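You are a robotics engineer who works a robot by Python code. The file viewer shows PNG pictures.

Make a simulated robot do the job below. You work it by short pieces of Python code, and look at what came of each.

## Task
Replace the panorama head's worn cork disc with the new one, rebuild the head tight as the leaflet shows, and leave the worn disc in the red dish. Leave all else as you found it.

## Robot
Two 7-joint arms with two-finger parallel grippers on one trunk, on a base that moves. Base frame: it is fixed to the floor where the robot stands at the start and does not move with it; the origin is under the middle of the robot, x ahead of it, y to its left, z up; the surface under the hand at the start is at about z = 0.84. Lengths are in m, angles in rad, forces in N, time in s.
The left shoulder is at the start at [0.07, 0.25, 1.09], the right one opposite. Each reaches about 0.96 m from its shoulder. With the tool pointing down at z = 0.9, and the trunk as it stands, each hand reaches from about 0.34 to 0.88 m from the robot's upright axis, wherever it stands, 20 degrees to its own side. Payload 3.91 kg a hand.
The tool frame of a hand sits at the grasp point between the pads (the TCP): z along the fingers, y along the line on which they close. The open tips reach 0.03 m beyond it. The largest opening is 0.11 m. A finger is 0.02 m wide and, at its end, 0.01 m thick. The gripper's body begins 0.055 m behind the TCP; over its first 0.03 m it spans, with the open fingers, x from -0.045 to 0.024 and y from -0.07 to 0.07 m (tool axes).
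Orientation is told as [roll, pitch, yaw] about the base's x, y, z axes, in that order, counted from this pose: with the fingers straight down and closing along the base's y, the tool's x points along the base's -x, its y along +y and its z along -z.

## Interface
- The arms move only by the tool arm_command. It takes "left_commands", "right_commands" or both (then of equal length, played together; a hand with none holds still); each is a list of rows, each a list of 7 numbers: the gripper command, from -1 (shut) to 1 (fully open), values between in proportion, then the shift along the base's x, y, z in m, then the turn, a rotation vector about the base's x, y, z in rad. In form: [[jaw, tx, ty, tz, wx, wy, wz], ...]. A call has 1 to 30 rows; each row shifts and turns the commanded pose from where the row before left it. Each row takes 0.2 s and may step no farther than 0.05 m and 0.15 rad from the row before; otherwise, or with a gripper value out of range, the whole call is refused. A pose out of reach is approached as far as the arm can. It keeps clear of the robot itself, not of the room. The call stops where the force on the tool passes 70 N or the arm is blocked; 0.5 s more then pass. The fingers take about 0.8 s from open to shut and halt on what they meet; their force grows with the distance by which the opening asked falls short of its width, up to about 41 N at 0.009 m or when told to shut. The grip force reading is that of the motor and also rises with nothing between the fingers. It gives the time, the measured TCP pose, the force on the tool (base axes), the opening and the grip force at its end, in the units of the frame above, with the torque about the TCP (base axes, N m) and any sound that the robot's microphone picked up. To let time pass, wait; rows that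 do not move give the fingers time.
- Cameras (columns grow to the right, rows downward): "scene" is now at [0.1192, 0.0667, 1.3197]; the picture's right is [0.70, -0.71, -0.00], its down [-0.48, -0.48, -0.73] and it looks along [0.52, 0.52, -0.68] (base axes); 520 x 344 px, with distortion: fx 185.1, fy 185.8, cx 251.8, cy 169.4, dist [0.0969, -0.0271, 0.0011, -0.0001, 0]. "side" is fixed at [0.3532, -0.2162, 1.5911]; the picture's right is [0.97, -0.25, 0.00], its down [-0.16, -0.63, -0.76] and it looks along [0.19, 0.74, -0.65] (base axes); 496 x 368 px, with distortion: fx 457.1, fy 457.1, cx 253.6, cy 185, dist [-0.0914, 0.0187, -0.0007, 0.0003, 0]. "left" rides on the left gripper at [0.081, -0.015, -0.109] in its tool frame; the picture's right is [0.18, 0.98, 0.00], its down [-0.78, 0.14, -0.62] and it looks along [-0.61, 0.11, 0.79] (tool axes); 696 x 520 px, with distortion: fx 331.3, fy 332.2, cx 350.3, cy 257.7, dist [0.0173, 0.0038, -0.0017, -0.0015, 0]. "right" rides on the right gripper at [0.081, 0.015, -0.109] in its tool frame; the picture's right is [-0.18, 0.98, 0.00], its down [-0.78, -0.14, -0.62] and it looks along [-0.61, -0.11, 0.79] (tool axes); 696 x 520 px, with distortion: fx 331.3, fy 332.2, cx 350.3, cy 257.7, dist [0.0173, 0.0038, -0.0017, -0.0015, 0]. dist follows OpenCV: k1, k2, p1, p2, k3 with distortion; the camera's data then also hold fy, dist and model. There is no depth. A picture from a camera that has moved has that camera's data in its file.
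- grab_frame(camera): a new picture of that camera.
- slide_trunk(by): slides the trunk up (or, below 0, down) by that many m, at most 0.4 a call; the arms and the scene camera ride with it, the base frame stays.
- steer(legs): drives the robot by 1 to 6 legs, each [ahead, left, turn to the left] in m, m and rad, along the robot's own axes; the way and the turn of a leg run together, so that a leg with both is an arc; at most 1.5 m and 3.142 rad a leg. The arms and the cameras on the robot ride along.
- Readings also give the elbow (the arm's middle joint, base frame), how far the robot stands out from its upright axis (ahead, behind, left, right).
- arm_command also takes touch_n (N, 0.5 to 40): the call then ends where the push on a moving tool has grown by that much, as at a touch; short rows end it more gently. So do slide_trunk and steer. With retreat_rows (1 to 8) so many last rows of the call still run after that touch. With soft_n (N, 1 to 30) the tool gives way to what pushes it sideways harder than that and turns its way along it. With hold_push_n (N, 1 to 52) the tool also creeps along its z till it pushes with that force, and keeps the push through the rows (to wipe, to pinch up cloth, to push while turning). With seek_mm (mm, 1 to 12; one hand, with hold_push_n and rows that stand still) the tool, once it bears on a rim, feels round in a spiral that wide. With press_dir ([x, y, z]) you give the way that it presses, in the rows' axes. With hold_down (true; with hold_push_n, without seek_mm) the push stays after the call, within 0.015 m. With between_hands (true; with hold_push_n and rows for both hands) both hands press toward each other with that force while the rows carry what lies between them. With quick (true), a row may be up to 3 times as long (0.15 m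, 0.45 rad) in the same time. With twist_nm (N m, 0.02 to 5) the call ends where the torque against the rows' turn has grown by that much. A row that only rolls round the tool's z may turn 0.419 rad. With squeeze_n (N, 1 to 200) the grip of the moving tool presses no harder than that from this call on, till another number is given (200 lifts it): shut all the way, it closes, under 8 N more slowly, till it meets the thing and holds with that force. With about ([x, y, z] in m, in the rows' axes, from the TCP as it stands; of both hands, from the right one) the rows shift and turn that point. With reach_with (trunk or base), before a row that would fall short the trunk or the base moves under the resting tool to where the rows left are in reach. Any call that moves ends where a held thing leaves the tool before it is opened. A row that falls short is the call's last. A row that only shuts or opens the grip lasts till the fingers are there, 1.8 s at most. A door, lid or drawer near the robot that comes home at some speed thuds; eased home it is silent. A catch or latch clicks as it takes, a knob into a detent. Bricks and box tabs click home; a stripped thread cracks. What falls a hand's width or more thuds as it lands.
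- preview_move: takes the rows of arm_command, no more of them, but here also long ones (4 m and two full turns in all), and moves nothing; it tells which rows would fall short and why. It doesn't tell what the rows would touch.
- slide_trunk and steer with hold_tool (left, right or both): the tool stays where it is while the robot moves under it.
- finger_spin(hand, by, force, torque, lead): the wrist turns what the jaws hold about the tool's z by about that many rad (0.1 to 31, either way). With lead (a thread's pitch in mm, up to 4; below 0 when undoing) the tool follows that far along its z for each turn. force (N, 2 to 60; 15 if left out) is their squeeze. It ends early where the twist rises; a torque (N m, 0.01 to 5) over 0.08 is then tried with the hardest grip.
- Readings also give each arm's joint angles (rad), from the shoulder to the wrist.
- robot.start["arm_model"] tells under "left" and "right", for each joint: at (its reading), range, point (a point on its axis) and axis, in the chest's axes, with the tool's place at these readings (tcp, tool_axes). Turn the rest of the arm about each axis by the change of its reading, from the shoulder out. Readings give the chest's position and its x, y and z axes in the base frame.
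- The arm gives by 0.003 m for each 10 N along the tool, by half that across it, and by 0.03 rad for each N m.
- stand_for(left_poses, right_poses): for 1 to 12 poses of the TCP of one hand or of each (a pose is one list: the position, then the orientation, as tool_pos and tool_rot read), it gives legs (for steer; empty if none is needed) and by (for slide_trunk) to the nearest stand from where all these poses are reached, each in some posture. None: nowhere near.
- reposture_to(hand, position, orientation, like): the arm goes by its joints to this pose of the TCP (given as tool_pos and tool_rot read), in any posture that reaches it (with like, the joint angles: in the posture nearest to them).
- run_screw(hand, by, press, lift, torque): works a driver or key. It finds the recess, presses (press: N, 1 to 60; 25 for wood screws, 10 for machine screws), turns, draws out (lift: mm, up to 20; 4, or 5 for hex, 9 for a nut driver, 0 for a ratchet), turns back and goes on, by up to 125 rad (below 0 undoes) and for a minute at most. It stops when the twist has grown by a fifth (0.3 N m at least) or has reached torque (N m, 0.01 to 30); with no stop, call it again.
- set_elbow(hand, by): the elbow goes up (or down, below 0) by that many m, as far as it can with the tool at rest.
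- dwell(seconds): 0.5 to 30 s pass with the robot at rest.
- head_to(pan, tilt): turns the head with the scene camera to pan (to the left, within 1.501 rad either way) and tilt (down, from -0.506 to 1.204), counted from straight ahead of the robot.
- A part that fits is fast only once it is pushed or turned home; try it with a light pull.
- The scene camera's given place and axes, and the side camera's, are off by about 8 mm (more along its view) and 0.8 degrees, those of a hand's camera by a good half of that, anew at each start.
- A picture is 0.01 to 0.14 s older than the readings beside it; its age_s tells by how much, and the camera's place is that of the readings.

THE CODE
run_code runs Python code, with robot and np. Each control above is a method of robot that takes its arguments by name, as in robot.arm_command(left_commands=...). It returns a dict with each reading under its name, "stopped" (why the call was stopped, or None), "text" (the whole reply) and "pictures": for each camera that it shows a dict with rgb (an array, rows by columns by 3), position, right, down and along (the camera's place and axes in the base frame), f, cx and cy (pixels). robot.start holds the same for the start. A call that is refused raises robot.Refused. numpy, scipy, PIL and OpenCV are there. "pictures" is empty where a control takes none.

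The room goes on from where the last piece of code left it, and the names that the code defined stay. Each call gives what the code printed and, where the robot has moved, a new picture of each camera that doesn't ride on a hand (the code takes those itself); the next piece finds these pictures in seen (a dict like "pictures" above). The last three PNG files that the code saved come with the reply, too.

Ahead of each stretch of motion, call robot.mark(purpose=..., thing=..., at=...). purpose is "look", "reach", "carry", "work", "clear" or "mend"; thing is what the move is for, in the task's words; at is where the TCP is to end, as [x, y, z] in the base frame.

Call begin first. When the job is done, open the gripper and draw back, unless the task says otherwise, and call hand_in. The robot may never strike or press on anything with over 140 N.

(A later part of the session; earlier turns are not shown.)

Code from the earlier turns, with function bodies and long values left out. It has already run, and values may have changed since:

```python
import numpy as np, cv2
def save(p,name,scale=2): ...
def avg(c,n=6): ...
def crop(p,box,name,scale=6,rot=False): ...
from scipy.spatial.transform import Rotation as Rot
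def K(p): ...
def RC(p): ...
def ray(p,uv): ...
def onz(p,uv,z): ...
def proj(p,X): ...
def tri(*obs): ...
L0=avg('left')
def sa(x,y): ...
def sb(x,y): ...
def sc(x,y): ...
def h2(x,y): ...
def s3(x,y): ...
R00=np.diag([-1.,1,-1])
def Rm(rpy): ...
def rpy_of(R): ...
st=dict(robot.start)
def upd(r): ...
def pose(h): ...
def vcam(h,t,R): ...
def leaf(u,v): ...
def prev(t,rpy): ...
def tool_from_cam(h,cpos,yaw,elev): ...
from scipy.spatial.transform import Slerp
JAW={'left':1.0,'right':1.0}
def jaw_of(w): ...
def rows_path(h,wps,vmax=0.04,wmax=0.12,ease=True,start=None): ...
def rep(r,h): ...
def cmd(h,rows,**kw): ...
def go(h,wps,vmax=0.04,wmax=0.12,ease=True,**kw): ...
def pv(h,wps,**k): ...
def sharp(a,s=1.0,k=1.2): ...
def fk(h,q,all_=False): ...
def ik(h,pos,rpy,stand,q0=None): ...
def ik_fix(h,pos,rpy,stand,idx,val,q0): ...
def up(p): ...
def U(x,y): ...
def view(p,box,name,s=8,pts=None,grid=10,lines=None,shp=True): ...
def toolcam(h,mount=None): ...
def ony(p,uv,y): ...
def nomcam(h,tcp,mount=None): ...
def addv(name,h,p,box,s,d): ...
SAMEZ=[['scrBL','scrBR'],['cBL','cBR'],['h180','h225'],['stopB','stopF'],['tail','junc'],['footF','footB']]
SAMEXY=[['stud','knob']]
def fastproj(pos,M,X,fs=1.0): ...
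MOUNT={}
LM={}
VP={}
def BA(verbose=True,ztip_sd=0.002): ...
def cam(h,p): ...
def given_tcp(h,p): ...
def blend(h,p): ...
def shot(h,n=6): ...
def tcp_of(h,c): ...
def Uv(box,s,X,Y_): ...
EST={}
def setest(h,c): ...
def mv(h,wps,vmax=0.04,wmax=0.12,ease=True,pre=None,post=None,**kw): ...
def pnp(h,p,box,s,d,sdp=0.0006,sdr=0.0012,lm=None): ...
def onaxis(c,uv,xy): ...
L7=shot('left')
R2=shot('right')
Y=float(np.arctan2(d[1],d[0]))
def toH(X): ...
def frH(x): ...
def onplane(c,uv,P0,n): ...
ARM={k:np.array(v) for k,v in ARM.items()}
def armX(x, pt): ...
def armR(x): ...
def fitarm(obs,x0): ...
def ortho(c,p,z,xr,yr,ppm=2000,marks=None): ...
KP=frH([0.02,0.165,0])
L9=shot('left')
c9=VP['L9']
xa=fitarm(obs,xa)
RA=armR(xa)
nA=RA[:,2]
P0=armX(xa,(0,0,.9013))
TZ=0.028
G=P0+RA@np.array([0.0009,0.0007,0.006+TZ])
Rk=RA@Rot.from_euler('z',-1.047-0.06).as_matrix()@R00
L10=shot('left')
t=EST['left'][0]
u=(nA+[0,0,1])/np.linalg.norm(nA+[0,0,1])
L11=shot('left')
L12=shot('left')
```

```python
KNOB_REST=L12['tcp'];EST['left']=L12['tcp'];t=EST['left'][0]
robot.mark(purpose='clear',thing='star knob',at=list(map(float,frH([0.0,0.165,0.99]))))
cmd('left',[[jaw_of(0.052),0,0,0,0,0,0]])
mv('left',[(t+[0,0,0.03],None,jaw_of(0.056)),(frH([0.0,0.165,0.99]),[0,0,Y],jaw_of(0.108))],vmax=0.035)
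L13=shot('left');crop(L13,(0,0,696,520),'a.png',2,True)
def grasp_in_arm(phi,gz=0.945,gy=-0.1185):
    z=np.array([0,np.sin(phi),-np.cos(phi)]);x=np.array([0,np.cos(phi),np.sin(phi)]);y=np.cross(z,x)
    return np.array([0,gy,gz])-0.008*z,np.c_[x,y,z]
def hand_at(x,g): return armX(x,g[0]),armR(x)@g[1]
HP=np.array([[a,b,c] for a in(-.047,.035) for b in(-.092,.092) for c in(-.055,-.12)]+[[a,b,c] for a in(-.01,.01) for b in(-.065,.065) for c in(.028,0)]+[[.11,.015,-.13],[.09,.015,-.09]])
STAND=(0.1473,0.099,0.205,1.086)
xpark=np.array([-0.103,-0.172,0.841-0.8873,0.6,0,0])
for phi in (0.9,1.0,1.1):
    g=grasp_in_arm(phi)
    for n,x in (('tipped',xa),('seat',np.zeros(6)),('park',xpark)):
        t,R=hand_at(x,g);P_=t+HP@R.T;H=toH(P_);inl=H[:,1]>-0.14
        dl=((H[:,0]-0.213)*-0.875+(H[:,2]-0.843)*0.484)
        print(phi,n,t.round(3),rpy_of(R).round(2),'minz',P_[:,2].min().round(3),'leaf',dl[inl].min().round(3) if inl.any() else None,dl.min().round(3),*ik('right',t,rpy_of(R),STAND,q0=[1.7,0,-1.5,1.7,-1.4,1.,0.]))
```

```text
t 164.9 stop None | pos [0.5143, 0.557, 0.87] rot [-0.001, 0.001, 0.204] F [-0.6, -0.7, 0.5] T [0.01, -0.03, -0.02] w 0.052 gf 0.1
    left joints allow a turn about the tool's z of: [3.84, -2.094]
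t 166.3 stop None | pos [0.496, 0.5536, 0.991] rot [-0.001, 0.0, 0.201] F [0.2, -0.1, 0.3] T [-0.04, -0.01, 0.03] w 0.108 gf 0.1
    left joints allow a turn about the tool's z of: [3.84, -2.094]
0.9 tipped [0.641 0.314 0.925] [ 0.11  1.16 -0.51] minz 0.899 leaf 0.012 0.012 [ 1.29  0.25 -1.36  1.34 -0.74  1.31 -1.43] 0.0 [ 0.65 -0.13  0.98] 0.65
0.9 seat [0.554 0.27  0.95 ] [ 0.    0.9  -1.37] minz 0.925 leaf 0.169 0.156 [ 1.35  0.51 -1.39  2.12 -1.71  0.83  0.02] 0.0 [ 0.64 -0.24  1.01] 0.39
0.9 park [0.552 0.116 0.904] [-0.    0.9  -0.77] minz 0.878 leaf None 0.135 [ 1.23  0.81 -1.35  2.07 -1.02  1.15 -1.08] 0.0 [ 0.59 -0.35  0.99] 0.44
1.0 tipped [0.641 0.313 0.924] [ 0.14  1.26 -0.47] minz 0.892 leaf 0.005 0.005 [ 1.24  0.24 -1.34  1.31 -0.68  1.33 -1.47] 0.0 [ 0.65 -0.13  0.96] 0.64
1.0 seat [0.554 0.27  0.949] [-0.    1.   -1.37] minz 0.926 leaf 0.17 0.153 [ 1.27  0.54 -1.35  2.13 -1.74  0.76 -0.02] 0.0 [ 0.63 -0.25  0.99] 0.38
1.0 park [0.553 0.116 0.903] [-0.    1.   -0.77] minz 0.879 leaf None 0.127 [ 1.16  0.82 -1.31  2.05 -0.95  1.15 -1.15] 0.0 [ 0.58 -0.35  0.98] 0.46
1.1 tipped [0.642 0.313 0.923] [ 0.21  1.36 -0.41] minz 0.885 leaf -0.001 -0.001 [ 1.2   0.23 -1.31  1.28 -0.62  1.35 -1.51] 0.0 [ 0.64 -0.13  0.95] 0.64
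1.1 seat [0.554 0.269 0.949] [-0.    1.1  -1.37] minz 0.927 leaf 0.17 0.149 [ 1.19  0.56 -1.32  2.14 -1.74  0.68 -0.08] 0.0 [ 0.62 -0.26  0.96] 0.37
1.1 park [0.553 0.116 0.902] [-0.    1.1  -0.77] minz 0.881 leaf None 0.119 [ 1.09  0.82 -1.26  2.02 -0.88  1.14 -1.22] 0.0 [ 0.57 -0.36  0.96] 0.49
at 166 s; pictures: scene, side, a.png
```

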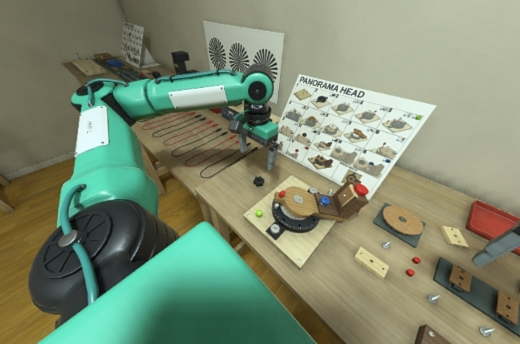

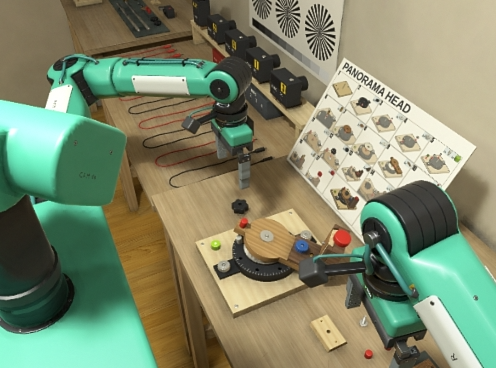

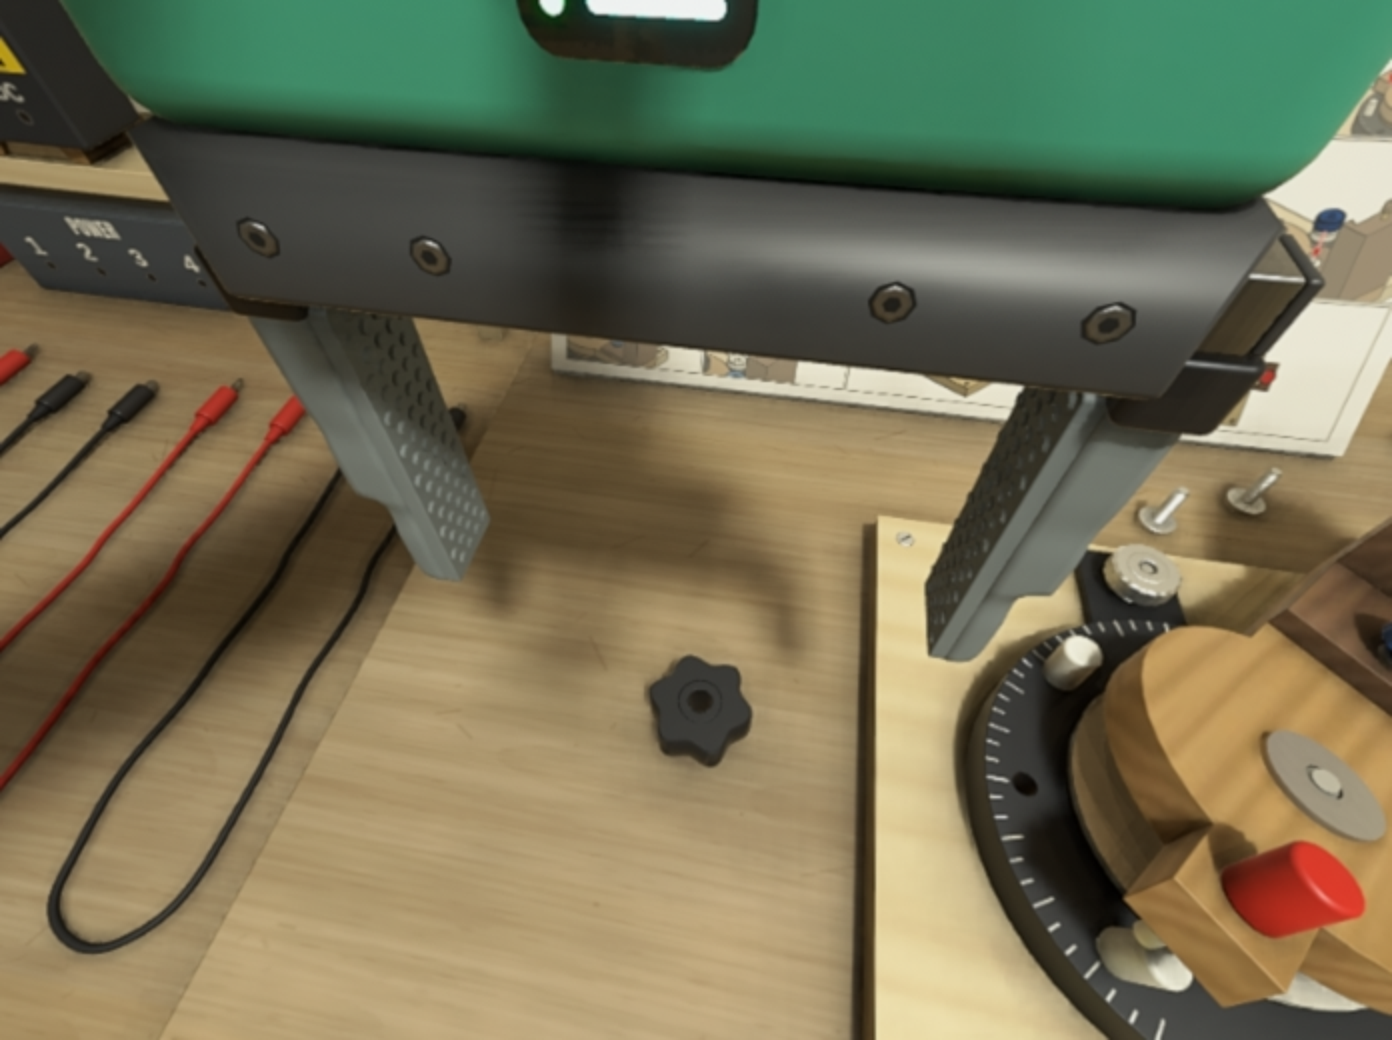

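```python
L13=shot('left',14)
view(L13,(490,300,696,520),'a.png',7,shp=True)
c13=cam('left',L13)
```

```text
at 166 s; pictures: a.png
```

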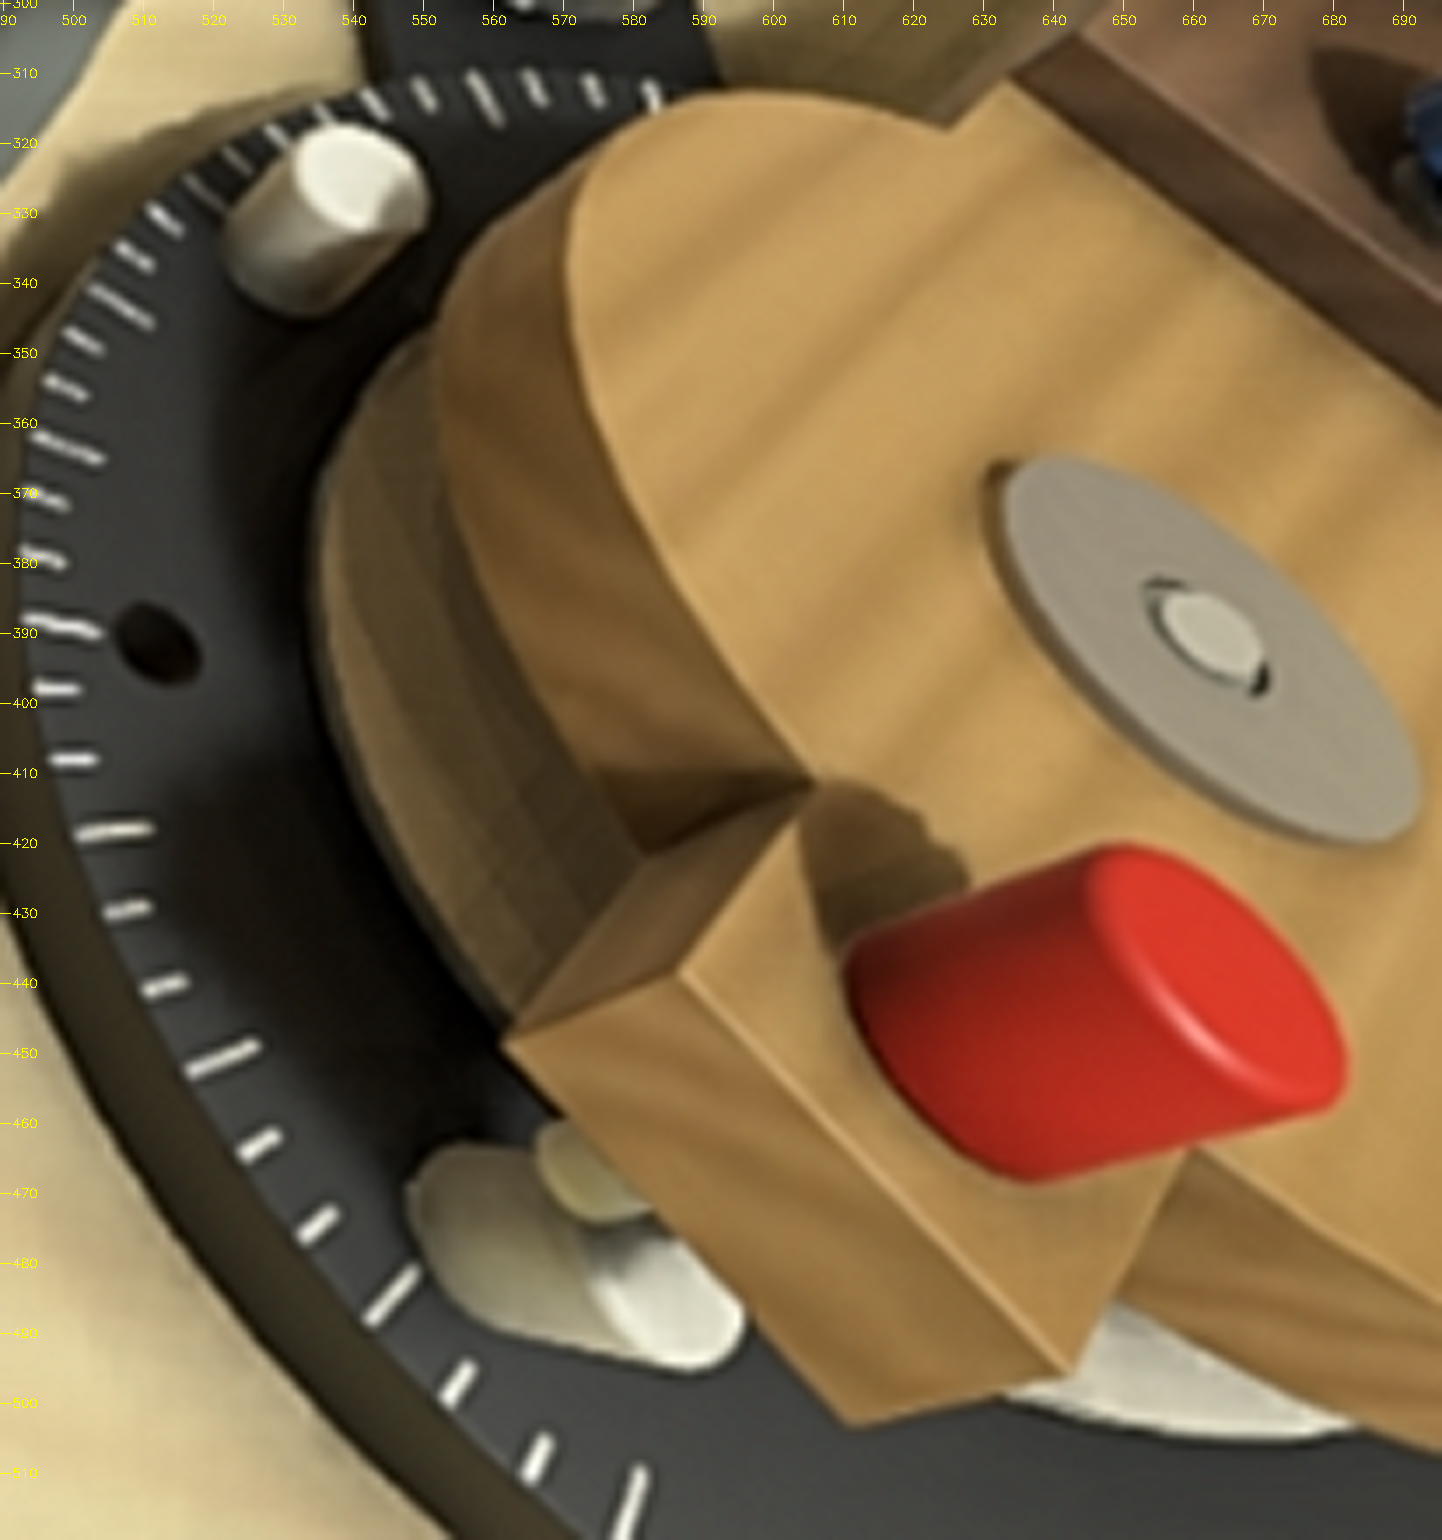

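```python
addv('L11','left',L11,(180,180),4,dict(h180=(749,1094),h225=(1000,939),h270=(1049,661),scrBL=(300,312),cBL=(256,277),studtip=(676,633),washer=(680,633),ttail=(409,1068),ttailB=(279,922),ttailbot=(411,1092),ttailj=(540,915),tpin=(410,866)))
addv('L13','left',L13,(490,300),7,dict(stopB=(361,181),h90=(158,644),studtip=(1213,636),washer=(1207,640),ttail=(1073,1376),ttailB=(680,972),ttailbot=(852,1427),tpin=(1217,975)))
addv('L13','left',L13,(0,0),2,dict(nutB=(1148,568),scrBL=(905,540),cBL=(879,516),lBR=(1343,454)))
addv('L9','left',L9,(200,230),5,dict(ttail=(360,1120),ttailbot=(386,1150),ttailB=(194,943),ttailj=(540,912),tpin=(352,868)))
addv('L7','left',L7,(150,140),4,dict(ttail=(346,378)))
SAMEXY[:]=[['studtip','knob']]
BA(verbose=['studtip','washer','stud','knob','ttail','ttailB','ttailbot','tpin','h180','stopF'])
for k in ['tail','tailB','tailbot','pin']: print(k,armX(xa,ARM[k]))
c13=VP['L13'];B=(490,300)
print('h90',toH(onz(c13,Uv(B,7,158,644),LM['h180'][2])))
ax=armX(xa,(0,.058,.9013))
def online(c,uv,P,d):
    r_=ray(c,uv);o=np.array(c['position']);A=np.c_[r_,-d];s=np.linalg.lstsq(A,P-o,rcond=None)[0];return s[1],np.linalg.norm(o+r_*s[0]-P-d*s[1])
print('pin tip along axis',online(c13,Uv(B,7,575,1180),ax,nA))
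for z in (.883,.885,.887):
    print(z,[np.linalg.norm(toH(onz(c13,Uv(B,7,*q),z))[:2]).round(4) for q in [(420,335),(322,600),(400,850),(490,1010),(1100,1422),(1260,1438),(1350,1424)]])
```

```text
cost 65.0 L [ 0.0033 -0.0006  0.0047  0.0002 -0.0035  0.0002] sd [0.0003 0.0003 0.0008 0.0017 0.0013 0.0011]
R [ 0.0054 -0.0015 -0.0028 -0.0108 -0.0065 -0.0011] sd [0.0006 0.0005 0.001  0.0037 0.0024 0.0021] tip [0.0095 0.0279] [0.0001 0.0008]
L3 dv [-0.7  0.4  0.2  0.6  0.2 -0.9] rms 0.2 {}
L2 dv [-0.2  0.1 -0.1  0.1  0.3  0.6] rms 0.15 {}
L0 dv [ 0.  -0.3  0.5 -0.7 -0.7  0.7] rms 0.26 {}
L1 dv [-0.1 -0.2 -0.3 -0.1  0.4 -0.2] rms 0.08 {}
R0 dv [-0.1  0.1 -0.  -0.1  0.1  0.4] rms 0.25 {}
L4 dv [-0.3 -0.2 -0.5 -0.1  0.2  0.4] rms 0.16 {}
L5 dv [ 0.4 -0.2  0.3 -0.3  0.  -0.1] rms 0.13 {}
L7 dv [ 0.7 -0.2 -0.1 -0.3  0.  -0.1] rms 0.21 {}
L6 dv [-0.  -0.7  0.2 -0.4 -0.4  0.2] rms 0.18 {}
L9 dv [-0.1  0.9  0.   0.6 -0.  -0.5] rms 0.26 {}
L11 dv [ 0.3  0.2 -0.3 -0.1 -0.1  0.2] rms 0.33 {'ttail': [0.8, 1.2]}
L13 dv [ 0.2  0.3  0.2  0.5  0.  -0.5] rms 0.25 {}
[[-0.5, 0.3], [-0.3, -0.1], [0.4, -0.2], [0.7, 0.8]] [[0.0, 0.2], [0.0, 0.6], [-0.1, 0.1], [-0.1, -1.0]]
h180 [0.4719 0.3804 0.8787] [0.3 0.3 0.9]
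knob [0.5286 0.392  0.923 ] [0.3 0.3 0.9]
stopF [0.4805 0.4239 0.8954] [0.3 0.3 0.9]
stud [0.5285 0.3921 0.9201] [0.7 0.4 1.8]
studtip [0.5286 0.392  0.918 ] [0.3 0.3 0.9]
tpin [0.49   0.4155 0.9458] [0.3 0.3 0.8]
ttail [0.4702 0.4165 0.9315] [0.3 0.3 0.8]
ttailB [0.4835 0.4361 0.933 ] [0.3 0.3 0.8]
ttailbot [0.4671 0.4198 0.9171] [0.3 0.3 0.9]
washer [0.529  0.3916 0.9168] [0.4 0.3 0.9]
tail [0.4699 0.4185 0.928 ]
tailB [0.4834 0.4378 0.929 ]
tailbot [0.4673 0.421  0.9145]
pin [0.4892 0.4188 0.9414]
h90 [-0.0002  0.0578  0.8787]
pin tip along axis (np.float64(-0.0269072413846274), np.float64(0.0011008313819054736))
0.883 [np.float64(0.0453), np.float64(0.0451), np.float64(0.0449), np.float64(0.0459), np.float64(0.0454), np.float64(0.0451), np.float64(0.0448)]
0.885 [np.float64(0.0453), np.float64(0.046), np.float64(0.0461), np.float64(0.047), np.float64(0.0458), np.float64(0.0451), np.float64(0.0447)]
0.887 [np.float64(0.0454), np.float64(0.047), np.float64(0.0472), np.float64(0.0482), np.float64(0.0462), np.float64(0.0453), np.float64(0.0446)]
at 166 s; pictures: none, as the robot has not moved
```

```python
AX=(LM['knob'][:2]+(LM['nutF'][:2]+LM['nutB'][:2])/2)/2;d=LM['nutB']-LM['nutF'];Y=float(np.arctan2(d[1],d[0]))
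RH=Rot.from_euler('z',Y).as_matrix();OH=np.array([*AX,0]);print(AX,Y)
for k in ['tail','junc','footF','footB','blue','dowel','pin']: print(k,toH(LM[k]),ARM[k])
for k in ['tailbot','endBotF','endBotB']: ARM[k][2]=0.8857
c7,c9,c11,c13=[VP[k] for k in('L7','L9','L11','L13')];cr=cam('right',R2)
ARM['tailjB']=np.array([.0118,.0465,.9013]);ARM['tailbotB']=np.array([.0118,.0697,.8857])
obs=[(c7,k,Uv((150,140),4,*q),1) for k,q in dict(tail=(346,378),junc=(872,1098),footB=(1297,745),juncB=(1174,685)).items()]
obs+=[(c7,k,Uv((380,300),5,*q),1) for k,q in dict(blue=(545,504),dowel=(697,738),baseInB=(960,534)).items()]
obs+=[(cr,k,Uv((0,280),6,*q),.5) for k,q in dict(topOutF=(248,316),endTopF=(474,661),endBotF=(512,714)).items()]
obs+=[(c9,k,Uv((200,230),5,*q),1) for k,q in dict(tail=(360,1120),tailbot=(386,1150),tailB=(194,943),tailj=(540,912),footB=(797,88),blue=(1083,46),pin=(352,868)).items()]
obs+=[(c11,k,Uv((180,180),4,*q),1) for k,q in dict(tail=(409,1068),tailB=(279,922),tailbot=(411,1092),tailj=(540,915),junc=(1009,600),footF=(1062,518),baseInF=(1222,330)).items()]
obs+=[(c13,k,Uv((490,300),7,*q),1) for k,q in dict(tail=(1073,1376),tailB=(680,972),tailbot=(852,1427),tailbotB=(502,1043),tailjB=(819,781),juncB=(948,130),footB=(1080,32),pin=(1217,975)).items()]
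xa=fitarm(obs,xa);RA=armR(xa);nA=RA[:,2];P0=armX(xa,(0,0,.9013))
print('washer above arm',(LM['washer']-P0)@RA,'hole bottom',toH(armX(xa,(0,0,.8857))))
ax=armX(xa,(0,.058,.9013));print('pin tip along axis',online(c13,Uv((490,300),7,575,1180),ax,nA))
for k in ['endBotF','endBotB','topOutF','topOutB']: print(k,toH(armX(xa,ARM[k])))
print([toH(armX(xa,(0,y,.8857))).round(4) for y in(-.045,-.07)])
```

```text
[0.5286 0.3921] 0.20383549699509573
tail [-0.0116  0.0695  0.9009] [-0.0118  0.0697  0.9013]
junc [-0.0319 -0.0353  0.9009] [-0.032  -0.0355  0.9013]
footF [-0.0317 -0.0502  0.9086] [-0.032  -0.0502  0.9091]
footB [ 0.0318 -0.0503  0.9086] [ 0.032  -0.0502  0.9091]
blue [ 0.0004 -0.0659  0.9246] [ 0.    -0.066  0.925]
dowel [-0.0001 -0.0917  0.9084] [ 0.     -0.0917  0.9087]
pin [0.0007 0.0581 0.9174] [0.     0.058  0.9178]
arm [ 0.002  -0.002   0.0121  0.7606  0.287  -0.0591]
{'tail': [-1.0, -0.9], 'junc': [1.2, -0.1], 'footB': [1.2, 0.5], 'juncB': [0.6, -0.1], 'blue': [-0.4, -0.3], 'dowel': [-0.4, -1.1], 'baseInB': [-0.1, 0.5], 'topOutF': [-2.7, -0.1], 'endTopF': [-1.5, -1.7], 'endBotF': [-0.6, -1.7], 'tailbot': [0.0, -0.3], 'tailB': [-1.2, -0.2], 'tailj': [-0.3, 0.3], 'pin': [4.1, -0.2], 'footF': [-1.2, 0.6], 'baseInF': [1.5, -0.8], 'tailbotB': [-0.7, -0.4], 'tailjB': [-0.8, -0.7]}
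washer above arm [0.0004 0.0051 0.0024] hole bottom [0.0007 0.0001 0.8981]
pin tip along axis (np.float64(-0.030667607585003046), np.float64(9.930386324374844e-05))
endBotF [ 0.0678 -0.1135  0.8584]
endBotB [ 0.1141 -0.0694  0.8621]
topOutF [ 0.0831 -0.1378  0.9537]
topOutB [ 0.1294 -0.0938  0.9575]
[array([ 0.031 , -0.0307,  0.8854]), array([ 0.0478, -0.0477,  0.8783])]
at 166 s; pictures: none, as the robot has not moved
```

```python
tcl=toolcam('left',MOUNT['left'])
for q in [(115,146),(582,198)]: print('rail',onplane(tcl,U(*q),[0,0,-.055],np.array([0,0,1.])))
HP=np.array([[a,b,c] for a in(-.047,.03) for b in(-.075,.075) for c in(-.055,-.125)]+[[a,b,c] for a in(-.01,.01) for b in(-.062,.062) for c in(.028,0)]+[[.11,.015,-.13],[.09,.015,-.09]])
GA=grasp_in_arm(1.0)
tg,Rg=hand_at(xa,GA);print(tg,rpy_of(Rg))
def leafdist(P_):
    H=toH(P_);dl=((H[:,0]-0.213)*-0.875+(H[:,2]-0.843)*0.484);dy=np.maximum(-0.133-H[:,1],0)
    return np.hypot(np.maximum(dl,0),dy).min()
EST['right']=R2['tcp']
wps=[(tg+nA*0.115+[-0.01,-0.04,0],Slerp([0,1],Rot.from_matrix([R2['tcp'][1],Rg]))(0.92).as_matrix(),jaw_of(0.1)),(tg+nA*0.095,Rg,jaw_of(0.1)),(tg+nA*0.05,Rg,jaw_of(0.1))]
rows=rows_path('right',wps,0.035,0.12,start=EST['right'])
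t,R=EST['right'];q=st['right_joint angles']
for r_ in rows+[[0,*(-nA*.05),0,0,0]]:
    t=t+r_[1:4];R=Rot.from_rotvec(r_[4:]).as_matrix()@R;P_=t+HP@R.T
    q,e,el,mg=ik('right',t,rpy_of(R),STAND,q0=q)
    print(t.round(3),'minz',P_[:,2].min().round(3),'leaf',leafdist(P_).round(3),q,el)
print(robot.preview_move(right_commands=rows+[[0,*(-nA*.05),0,0,0]])['text'])
```

```text
rail [ 0.0199  0.0566 -0.055 ]
rail [ 0.02   -0.0562 -0.055 ]
[0.6419 0.3124 0.9236] [ 0.2084  1.2811 -0.4064]
[0.577 0.063 1.073] minz 1.043 leaf 0.314 [ 2.1   0.68 -1.65  2.11 -1.04  1.57 -1.5 ] [ 0.59 -0.31  1.25]
[0.584 0.081 1.069] minz 1.037 leaf 0.294 [ 2.08  0.66 -1.68  2.04 -0.97  1.52 -1.52] [ 0.59 -0.3   1.24]
[0.592 0.098 1.065] minz 1.031 leaf 0.273 [ 2.02  0.63 -1.67  1.97 -0.91  1.5  -1.52] [ 0.6  -0.29  1.23]
[0.599 0.115 1.062] minz 1.026 leaf 0.252 [ 1.97  0.61 -1.65  1.9  -0.86  1.49 -1.52] [ 0.61 -0.28  1.22]
[0.606 0.133 1.058] minz 1.022 leaf 0.231 [ 1.91  0.59 -1.63  1.83 -0.81  1.48 -1.51] [ 0.62 -0.27  1.2 ]
[0.613 0.15  1.054] minz 1.018 leaf 0.21 [ 1.85  0.56 -1.6   1.77 -0.75  1.46 -1.51] [ 0.63 -0.26  1.18]
[0.621 0.167 1.051] minz 1.015 leaf 0.19 [ 1.79  0.53 -1.58  1.7  -0.7   1.45 -1.5 ] [ 0.64 -0.25  1.16]
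[0.628 0.185 1.047] minz 1.012 leaf 0.17 [ 1.73  0.51 -1.55  1.64 -0.66  1.44 -1.5 ] [ 0.65 -0.24  1.14]
[0.635 0.202 1.044] minz 1.011 leaf 0.151 [ 1.66  0.48 -1.52  1.58 -0.61  1.42 -1.49] [ 0.65 -0.22  1.12]
[0.643 0.219 1.04 ] minz 1.009 leaf 0.132 [ 1.6   0.45 -1.48  1.52 -0.57  1.41 -1.47] [ 0.66 -0.21  1.1 ]
[0.65  0.237 1.036] minz 1.009 leaf 0.113 [ 1.54  0.42 -1.44  1.47 -0.53  1.39 -1.46] [ 0.66 -0.2   1.08]
[0.656 0.258 1.03 ] minz 0.999 leaf 0.091 [ 1.48  0.37 -1.41  1.41 -0.5   1.37 -1.45] [ 0.66 -0.18  1.06]
[0.66  0.288 1.017] minz 0.983 leaf 0.06 [ 1.43  0.31 -1.39  1.33 -0.49  1.35 -1.46] [ 0.66 -0.16  1.04]
[0.655 0.299 0.987] minz 0.953 leaf 0.044 [ 1.38  0.29 -1.39  1.32 -0.52  1.33 -1.48] [ 0.66 -0.15  1.02]
[0.652 0.302 0.972] minz 0.937 leaf 0.037 [ 1.35  0.28 -1.4   1.32 -0.54  1.32 -1.49] [ 0.66 -0.15  1.01]
[0.642 0.312 0.924] minz 0.89 leaf 0.017 [ 1.28  0.25 -1.4   1.31 -0.59  1.3  -1.54] [ 0.65 -0.14  0.98]
every row is in reach
at 166 s; pictures: scene, side
```

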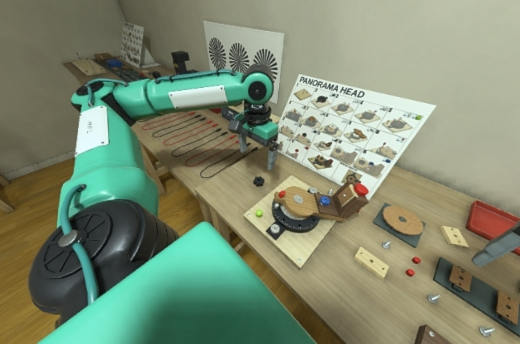

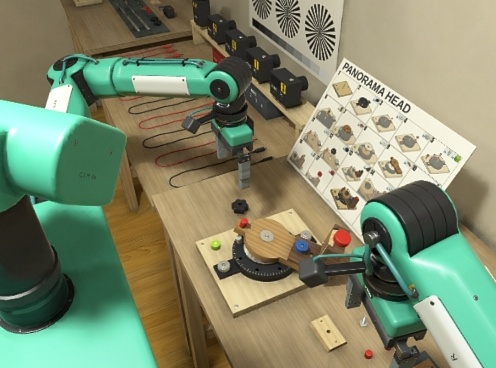

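```python
def diffik(h,rows,q=None):
    q=np.array(st[h+'_joint angles'] if q is None else q,float);Rc=np.array(st['chest axes']).T;c=np.array(st['chest position']);out=[]
    for r_ in rows:
        for _ in range(4):
            t,R=fk(h,q);J=np.zeros((6,7))
            for i in range(7):
                dq=np.zeros(7);dq[i]=1e-5;t2,R2_=fk(h,q+dq);J[:,i]=np.r_[t2-t,Rot.from_matrix(R2_@R.T).as_rotvec()]/1e-5
            q=q+np.linalg.pinv(J)@np.r_[Rc.T@r_[1:4],Rc.T@r_[4:7]]/4
        pts=fk(h,q,True)[2];out.append((q.round(2),(Rc@pts[3]+c).round(3)))
    return out
for o in diffik('right',rows+[[0,*(-nA*.05),0,0,0]])[::3]: print(*o)
robot.mark(purpose='mend',thing='arm with bracket',at=list(map(float,tg)))
r=cmd('right',rows[:11]);print(r['right_elbow'],r['right_joint angles'])
R3=shot('right');crop(R3,(0,0,696,520),'a.png',2,True)
```

```text
[ 1.61  0.62 -1.1   2.13 -1.22  1.93 -1.32] [ 0.636 -0.278  1.117]
[ 1.51  0.54 -1.1   1.92 -1.11  1.82 -1.29] [ 0.646 -0.249  1.083]
[ 1.41  0.46 -1.08  1.72 -1.    1.71 -1.27] [ 0.651 -0.219  1.046]
[ 1.31  0.37 -1.05  1.54 -0.88  1.6  -1.25] [ 0.649 -0.185  1.004]
[ 1.21  0.24 -1.03  1.35 -0.81  1.49 -1.26] [ 0.641 -0.133  0.964]
[ 1.08  0.2  -1.1   1.32 -0.89  1.43 -1.38] [ 0.622 -0.123  0.917]
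t 169.6 stop None | pos [0.6484, 0.2341, 1.0376] rot [0.218, 1.098, -0.329] F [-0.7, 0.2, 0.3] T [-0.03, 0.01, 0.02] w 0.1001 gf 0.0
    right joints allow a turn about the tool's z of: [5.236, -1.92]
[0.6543, -0.1913, 1.0268] [1.368, 0.393, -1.189, 1.491, -0.73, 1.491, -1.325]
at 170 s; pictures: scene, side, a.png
```

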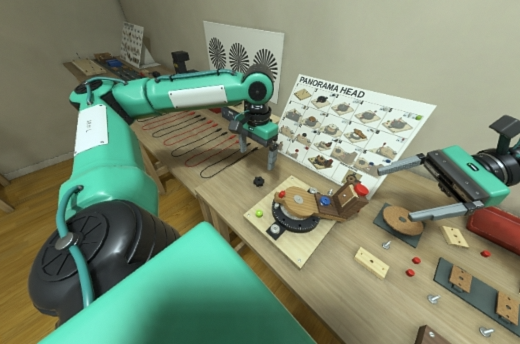

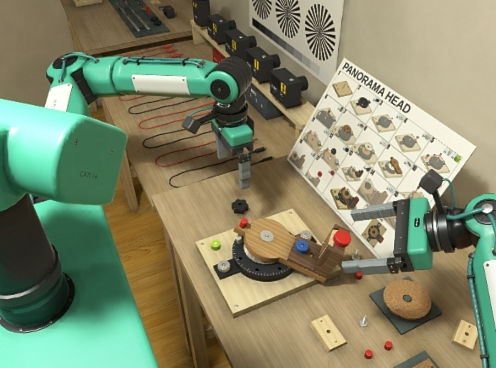

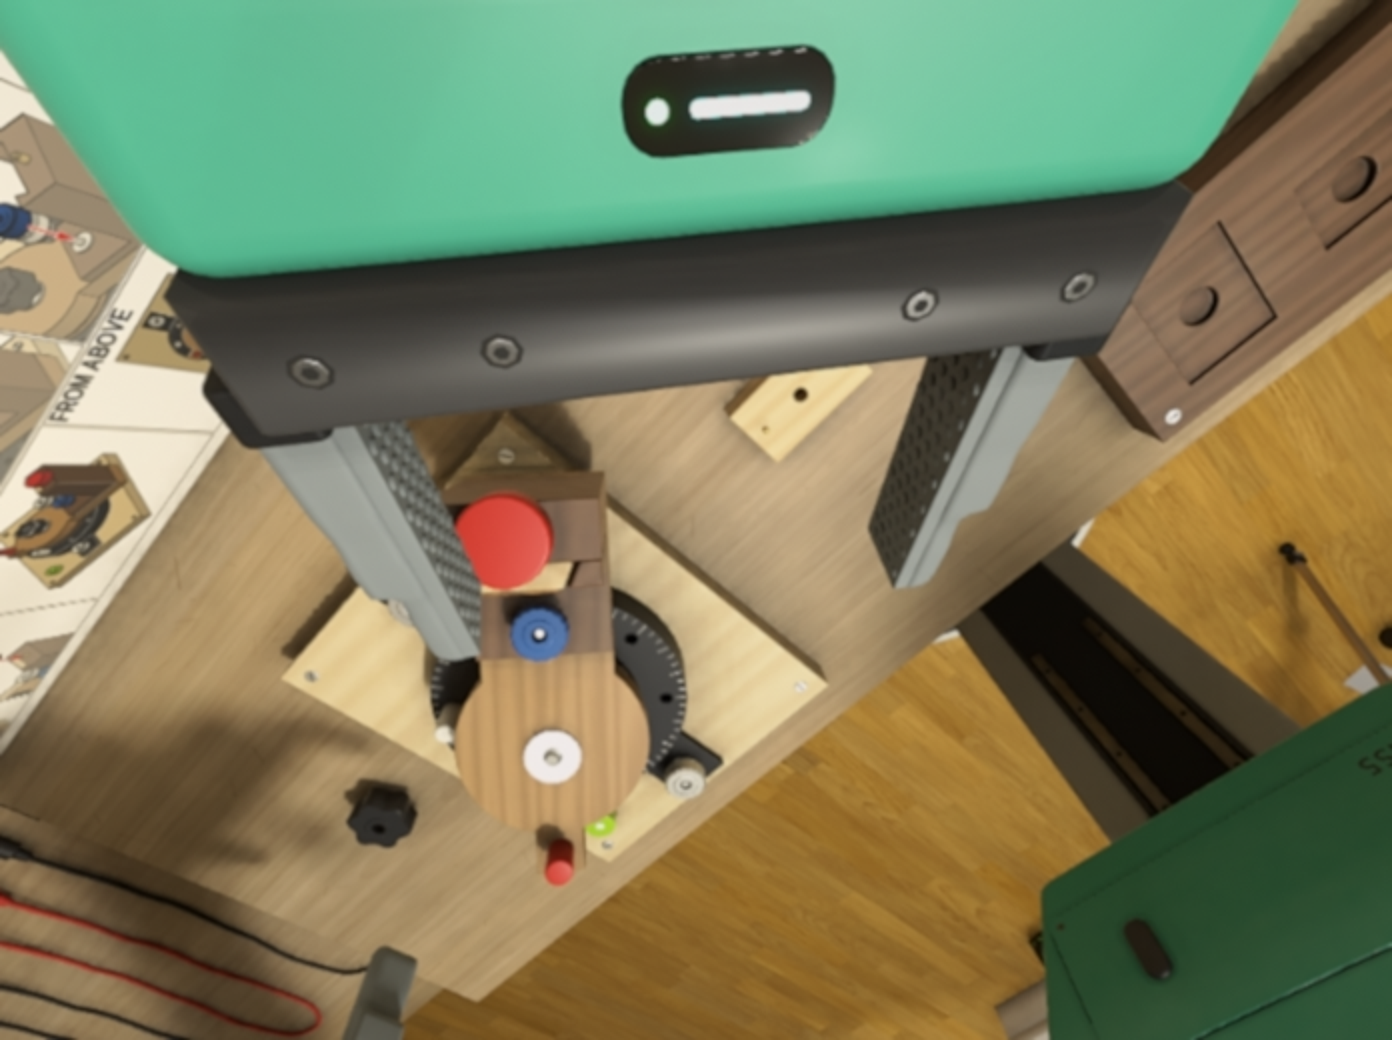

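```python
for k,v in dict(scrFR=(-.1078,-.088,LM['scrBL'][2]),cFR=(-.1196,-.0998,LM['cBL'][2])).items(): LM.setdefault(k,frH(v))
cr3=cam('right',R3)
ks=['scrBL','scrBR','scrFL','scrFR','cBL','cBR','cFL','cFR','nutF','h225','h270','green','studtip','stopB','tpin']
view(R3,(130,190,430,450),'a.png',5,list(proj(cr3,[LM[k] for k in ks]))+list(proj(cr3,[armX(xa,ARM[k]) for k in ['blue','red','topOutF','topInF','endBotF','footF','junc']])))
```

```text
at 170 s; pictures: a.png
```

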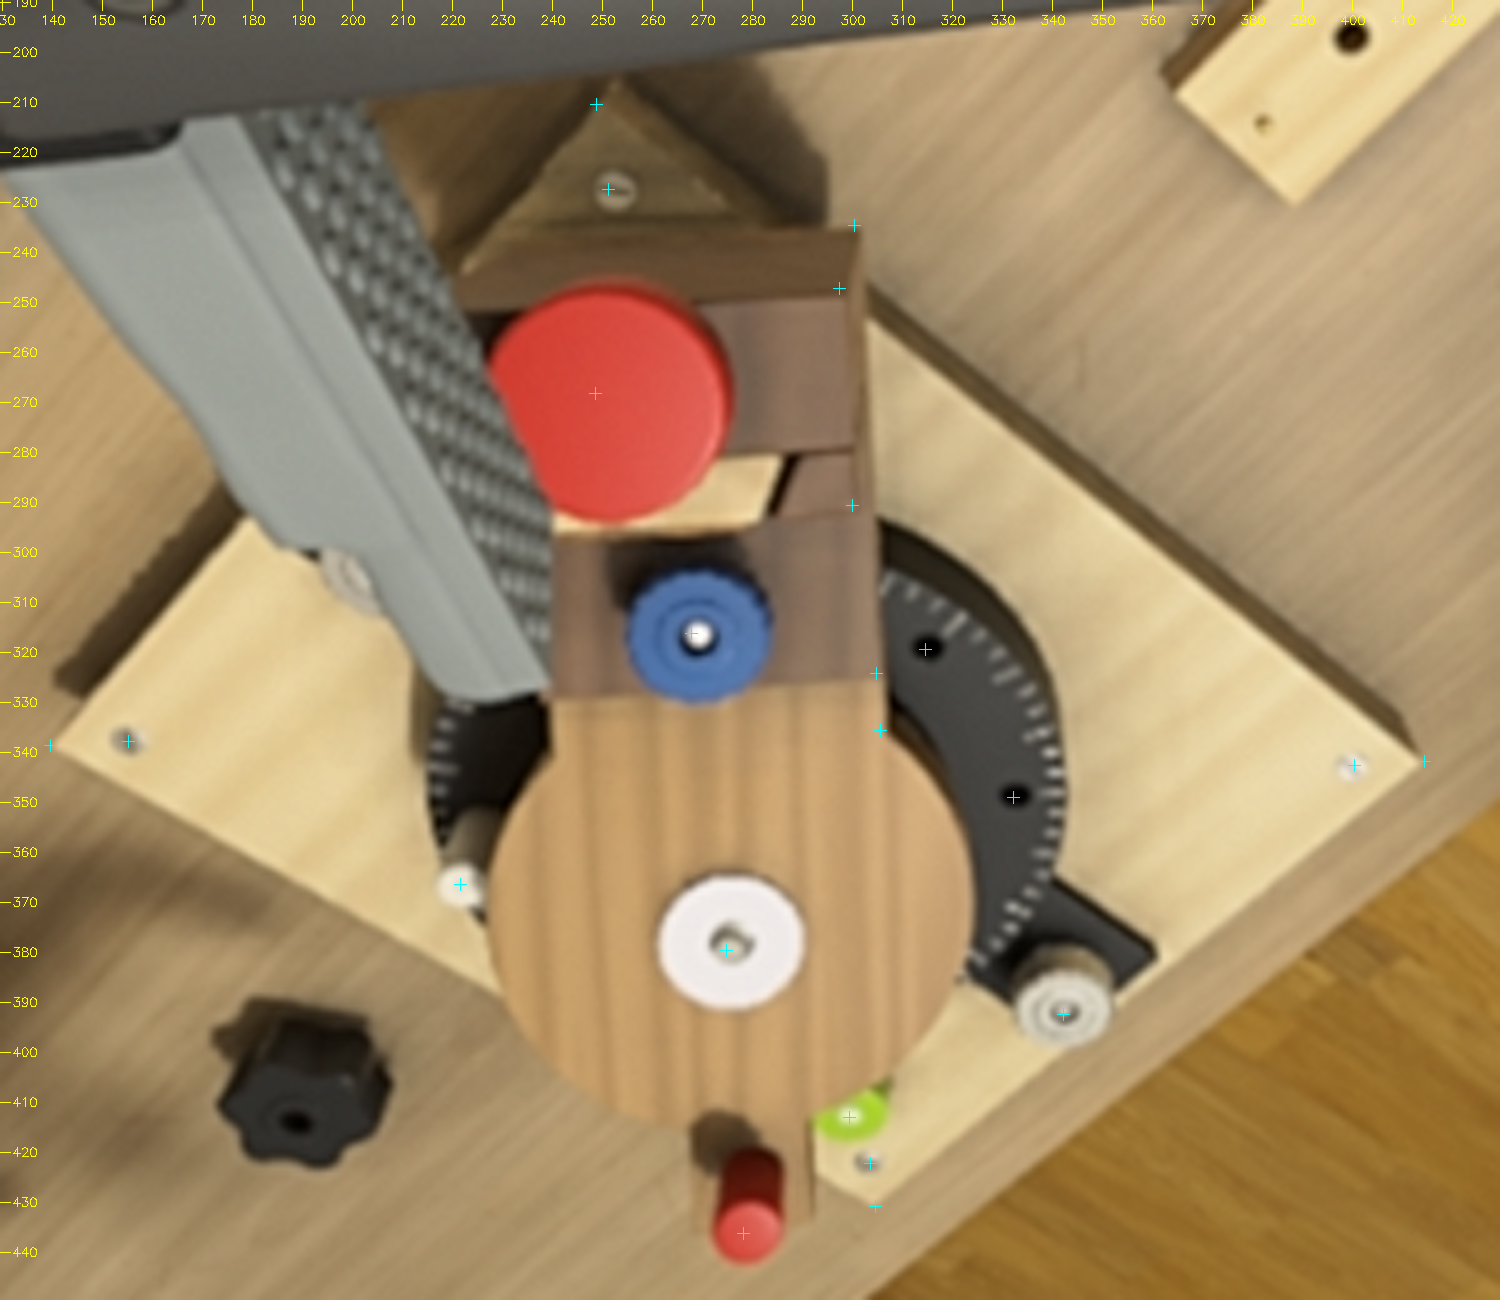

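```python
B=(130,190)
addv('R3','right',R3,B,5,dict(scrBL=(129,741),scrBR=(615,190),scrFL=(869,1162),scrFR=(1352,766),cBL=(53,745),cFR=(1423,762),nutF=(1065,1012),h225=(1015,795),h270=(928,647),green=(850,1115),stopB=(461,886),tpin=(748,1233),washer=(731,942)))
addv('L0','left',L0,(390,230),5.5,dict(scrFR=(1345,1101),cFR=(1466,1182)))
SAMEZ[0].append('scrFR');SAMEZ[1].append('cFR')
BA(verbose=['knob','h180','washer'])
c3=VP['R3']
obs2=obs+[(c3,k,Uv(B,5,*q),1) for k,q in dict(blue=(699,636),red=(607,403),topOutF=(845,295),endBotF=(860,230),footF=(884,676)).items()]
xa=fitarm(obs2,xa);RA=armR(xa);nA=RA[:,2];P0=armX(xa,(0,0,.9013))
tg,Rg=hand_at(xa,GA)
r=upd(robot.set_elbow(hand='right',by=0.08));rep(r,'right');print(r['right_elbow'],r['right_joint angles'])
setest('right',c3)
mv('right',[(tg+nA*0.115+[-0.005,-0.025,0],Slerp([0,1],Rot.from_matrix([EST['right'][1],Rg]))(0.7).as_matrix(),jaw_of(0.1)),(tg+nA*0.095,Rg,jaw_of(0.095)),(tg+nA*0.045,Rg,jaw_of(0.09))],vmax=0.03)
print(st['right_elbow'],st['right_joint angles'])
R4=shot('right');cr4=cam('right',R4)
view(R4,(120,180,600,520),'a.png',3,list(proj(cr4,[LM[k] for k in ks]))+list(proj(cr4,[armX(xa,ARM[k]) for k in ['blue','red','topOutF','topInF','topOutB','topInB','endBotF','footF','footB','junc']])))
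```

```text
cost 70.7 L [ 0.0035 -0.0006  0.0047  0.0006 -0.0033 -0.0005] sd [0.0003 0.0003 0.0005 0.0014 0.0012 0.001 ]
R [ 0.0053 -0.0013 -0.0031 -0.0118 -0.0058 -0.0011] sd [0.0004 0.0004 0.0007 0.0021 0.0017 0.0013] tip [0.0095 0.0278] [0.0001 0.0006]
L3 dv [-0.8  0.3  0.2  0.6  0.3 -0.9] rms 0.21 {}
L2 dv [-0.3  0.  -0.1  0.1  0.4  0.5] rms 0.16 {}
L0 dv [ 0.  -0.3  0.4 -0.5 -0.7  0.6] rms 0.24 {}
L1 dv [-0.1 -0.3 -0.3 -0.2  0.3 -0.3] rms 0.09 {}
R0 dv [-0.1  0.1  0.   0.   0.   0.4] rms 0.26 {}
L4 dv [-0.4 -0.2 -0.5 -0.1  0.2  0.4] rms 0.16 {}
L5 dv [ 0.4 -0.2  0.2 -0.3  0.1 -0.2] rms 0.13 {}
L7 dv [ 0.7 -0.3 -0.1 -0.1 -0.1 -0. ] rms 0.25 {}
L6 dv [-0.1 -0.7  0.2 -0.4 -0.4  0.1] rms 0.17 {}
L9 dv [-0.2  0.9  0.   0.6 -0.1 -0.5] rms 0.27 {}
L11 dv [ 0.3  0.2 -0.3 -0.1 -0.1  0.2] rms 0.34 {'ttail': [0.7, 1.2]}
L13 dv [ 0.3  0.3  0.2  0.5  0.  -0.4] rms 0.23 {}
R3 dv [0.3 0.3 0.1 0.  0.1 0. ] rms 0.21 {}
[[-0.5, 0.2], [-0.2, -0.1], [0.4, 0.0], [0.8, 1.1]] [[-0.2, 0.2], [-0.2, 0.6], [-0.1, 0.1], [-0.0, -1.0]]
h180 [0.4719 0.3804 0.8785] [0.3 0.3 0.6]
knob [0.5285 0.392  0.9231] [0.3 0.2 0.7]
washer [0.5289 0.3915 0.9168] [0.3 0.3 0.6]
arm [ 0.0019 -0.002   0.0122  0.7589  0.2847 -0.06  ]
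{'tail': [-0.8, -1.1], 'junc': [1.0, -0.2], 'footB': [0.5, 0.5], 'juncB': [0.1, -0.1], 'blue': [0.9, 0.3], 'dowel': [-0.5, -1.4], 'baseInB': [-0.5, 0.2], 'topOutF': [-0.1, 0.6], 'endTopF': [-1.4, -1.7], 'endBotF': [0.6, 0.8], 'tailbot': [0.3, -0.3], 'tailB': [-1.1, -0.3], 'tailj': [-0.1, 0.1], 'pin': [4.1, -0.4], 'footF': [0.9, 0.4], 'baseInF': [1.2, -0.7], 'tailbotB': [-0.6, -0.4], 'tailjB': [-0.8, -0.8], 'red': [1.0, 1.3]}
t 170.7 stop None | pos [0.6486, 0.234, 1.0371] rot [0.218, 1.099, -0.331] F [-0.2, 0.7, 0.3] T [-0.02, 0.02, 0.0] w 0.1001 gf 0.1
[0.6571, -0.2086, 1.1063] [1.59, 0.438, -1.529, 1.491, -0.473, 1.361, -1.518]
t 172.3 stop None | pos [0.6511, 0.3029, 0.9681] rot [0.214, 1.284, -0.405] F [-0.2, -0.4, -0.1] T [-0.02, -0.02, -0.04] w 0.09 gf 0.0
    right joints allow a turn about the tool's z of: [5.236, -1.745]
[0.658, -0.1525, 1.0326] [1.428, 0.297, -1.522, 1.342, -0.421, 1.269, -1.574]
at 172 s; pictures: scene, side, a.png
```

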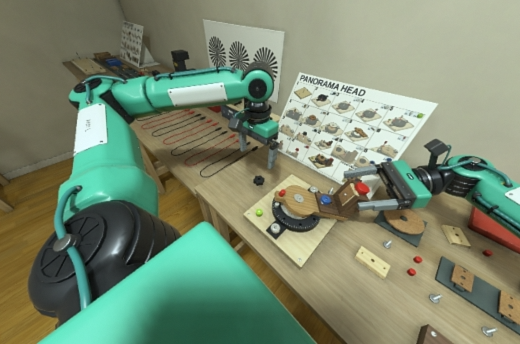

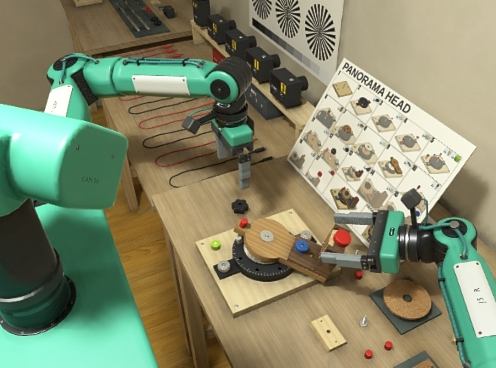

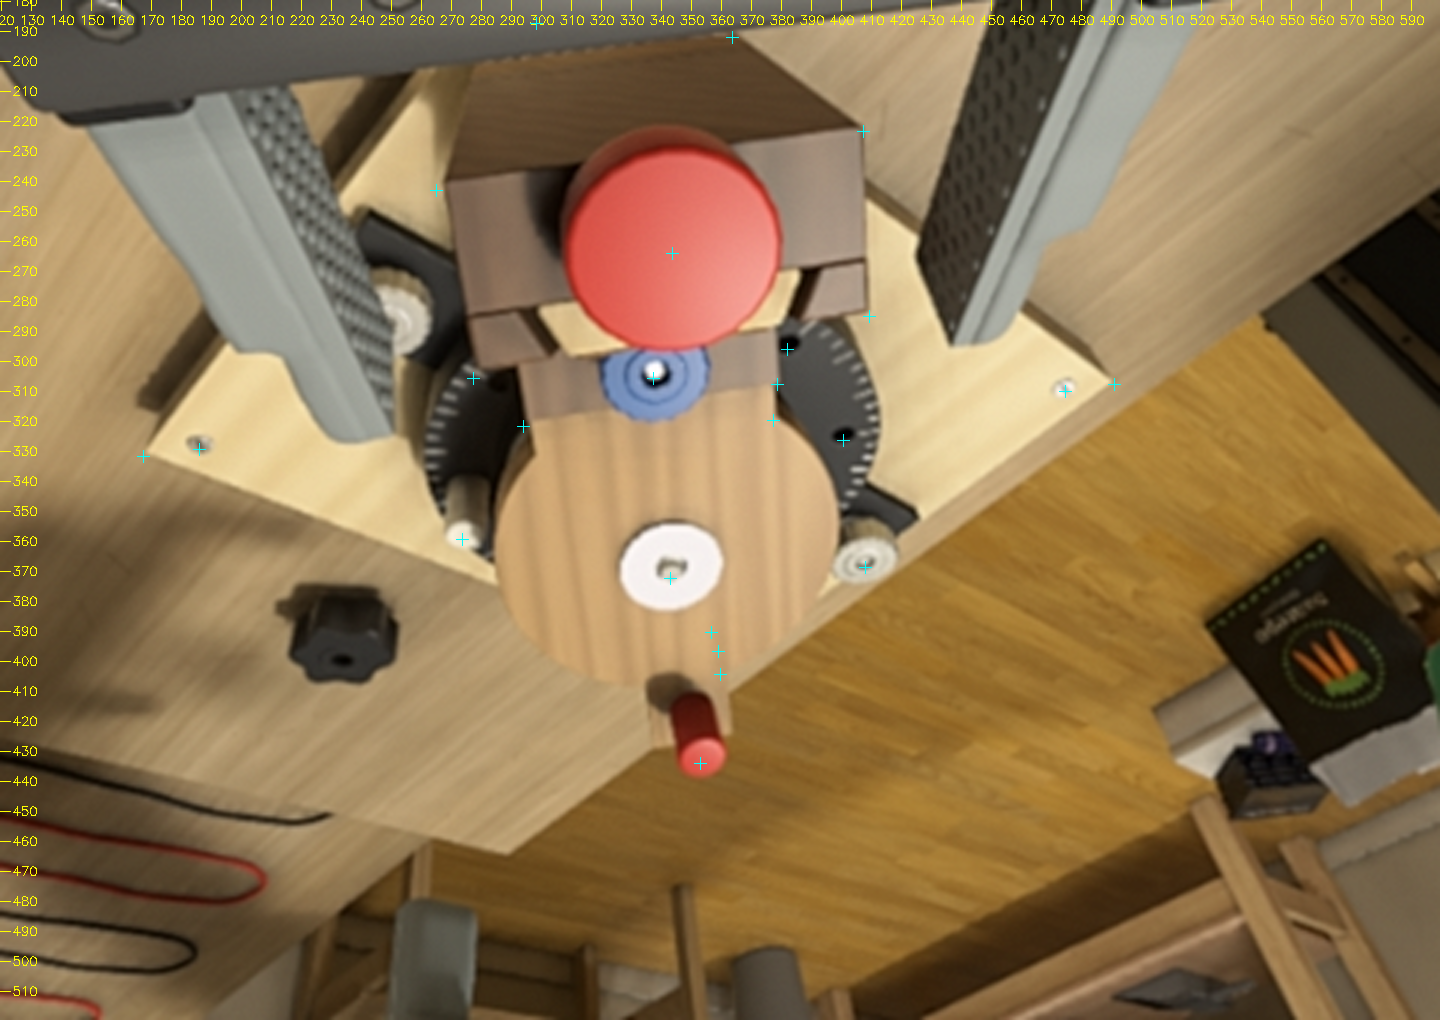

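```python
B=(120,180)
c4r=pnp('right',R4,B,3,dict(scrBL=(200,443),scrFR=(1065,387),cFR=(1113,379),nutF=(866,563),h225=(844,435),h270=(790,343),stopB=(463,535)))
for k,q in dict(topOutB=(445,183),topOutF=(862,128),topInF=(868,311),topInB=(481,369),red=(673,250)).items():
    print(k,((onplane(c4r,Uv(B,3,*q),armX(xa,ARM[k]),nA)-armX(xa,ARM[k]))@RA*1000).round(1))
setest('right',c4r)
mv('right',[(tg,Rg,jaw_of(0.08))],vmax=0.018,touch_n=4)
R5=shot('right');view(R5,(120,180,600,520),'a.png',3)
print(st['right_elbow'])
```

```text
pnp d [-0.6  0.9  1.   0.2  1.   0.3] res [ 0.  -0.4 -0.1 -0.  -0.6 -0.3  0.1  0.2  0.1 -0.   0.6 -0.3 -0.2  0.4] tcp [0.65   0.3038 0.968 ] [ 0.2126  1.2867 -0.4051]
topOutB [-0.8  0.5 -0. ]
topOutF [0.4 0.9 0. ]
topInF [0.5 0.6 0. ]
topInB [-0.9  0.1 -0. ]
red [ 0.2  1.  -0. ]
t 174.7 stop None | pos [0.643, 0.3122, 0.9237] rot [0.209, 1.276, -0.414] F [0.3, 0.0, 0.0] T [0.02, -0.01, -0.02] w 0.0799 gf 0.0
    right joints allow a turn about the tool's z of: [5.236, -1.571]
[0.658, -0.1435, 1.0129]
at 175 s; pictures: scene, side, a.png
```

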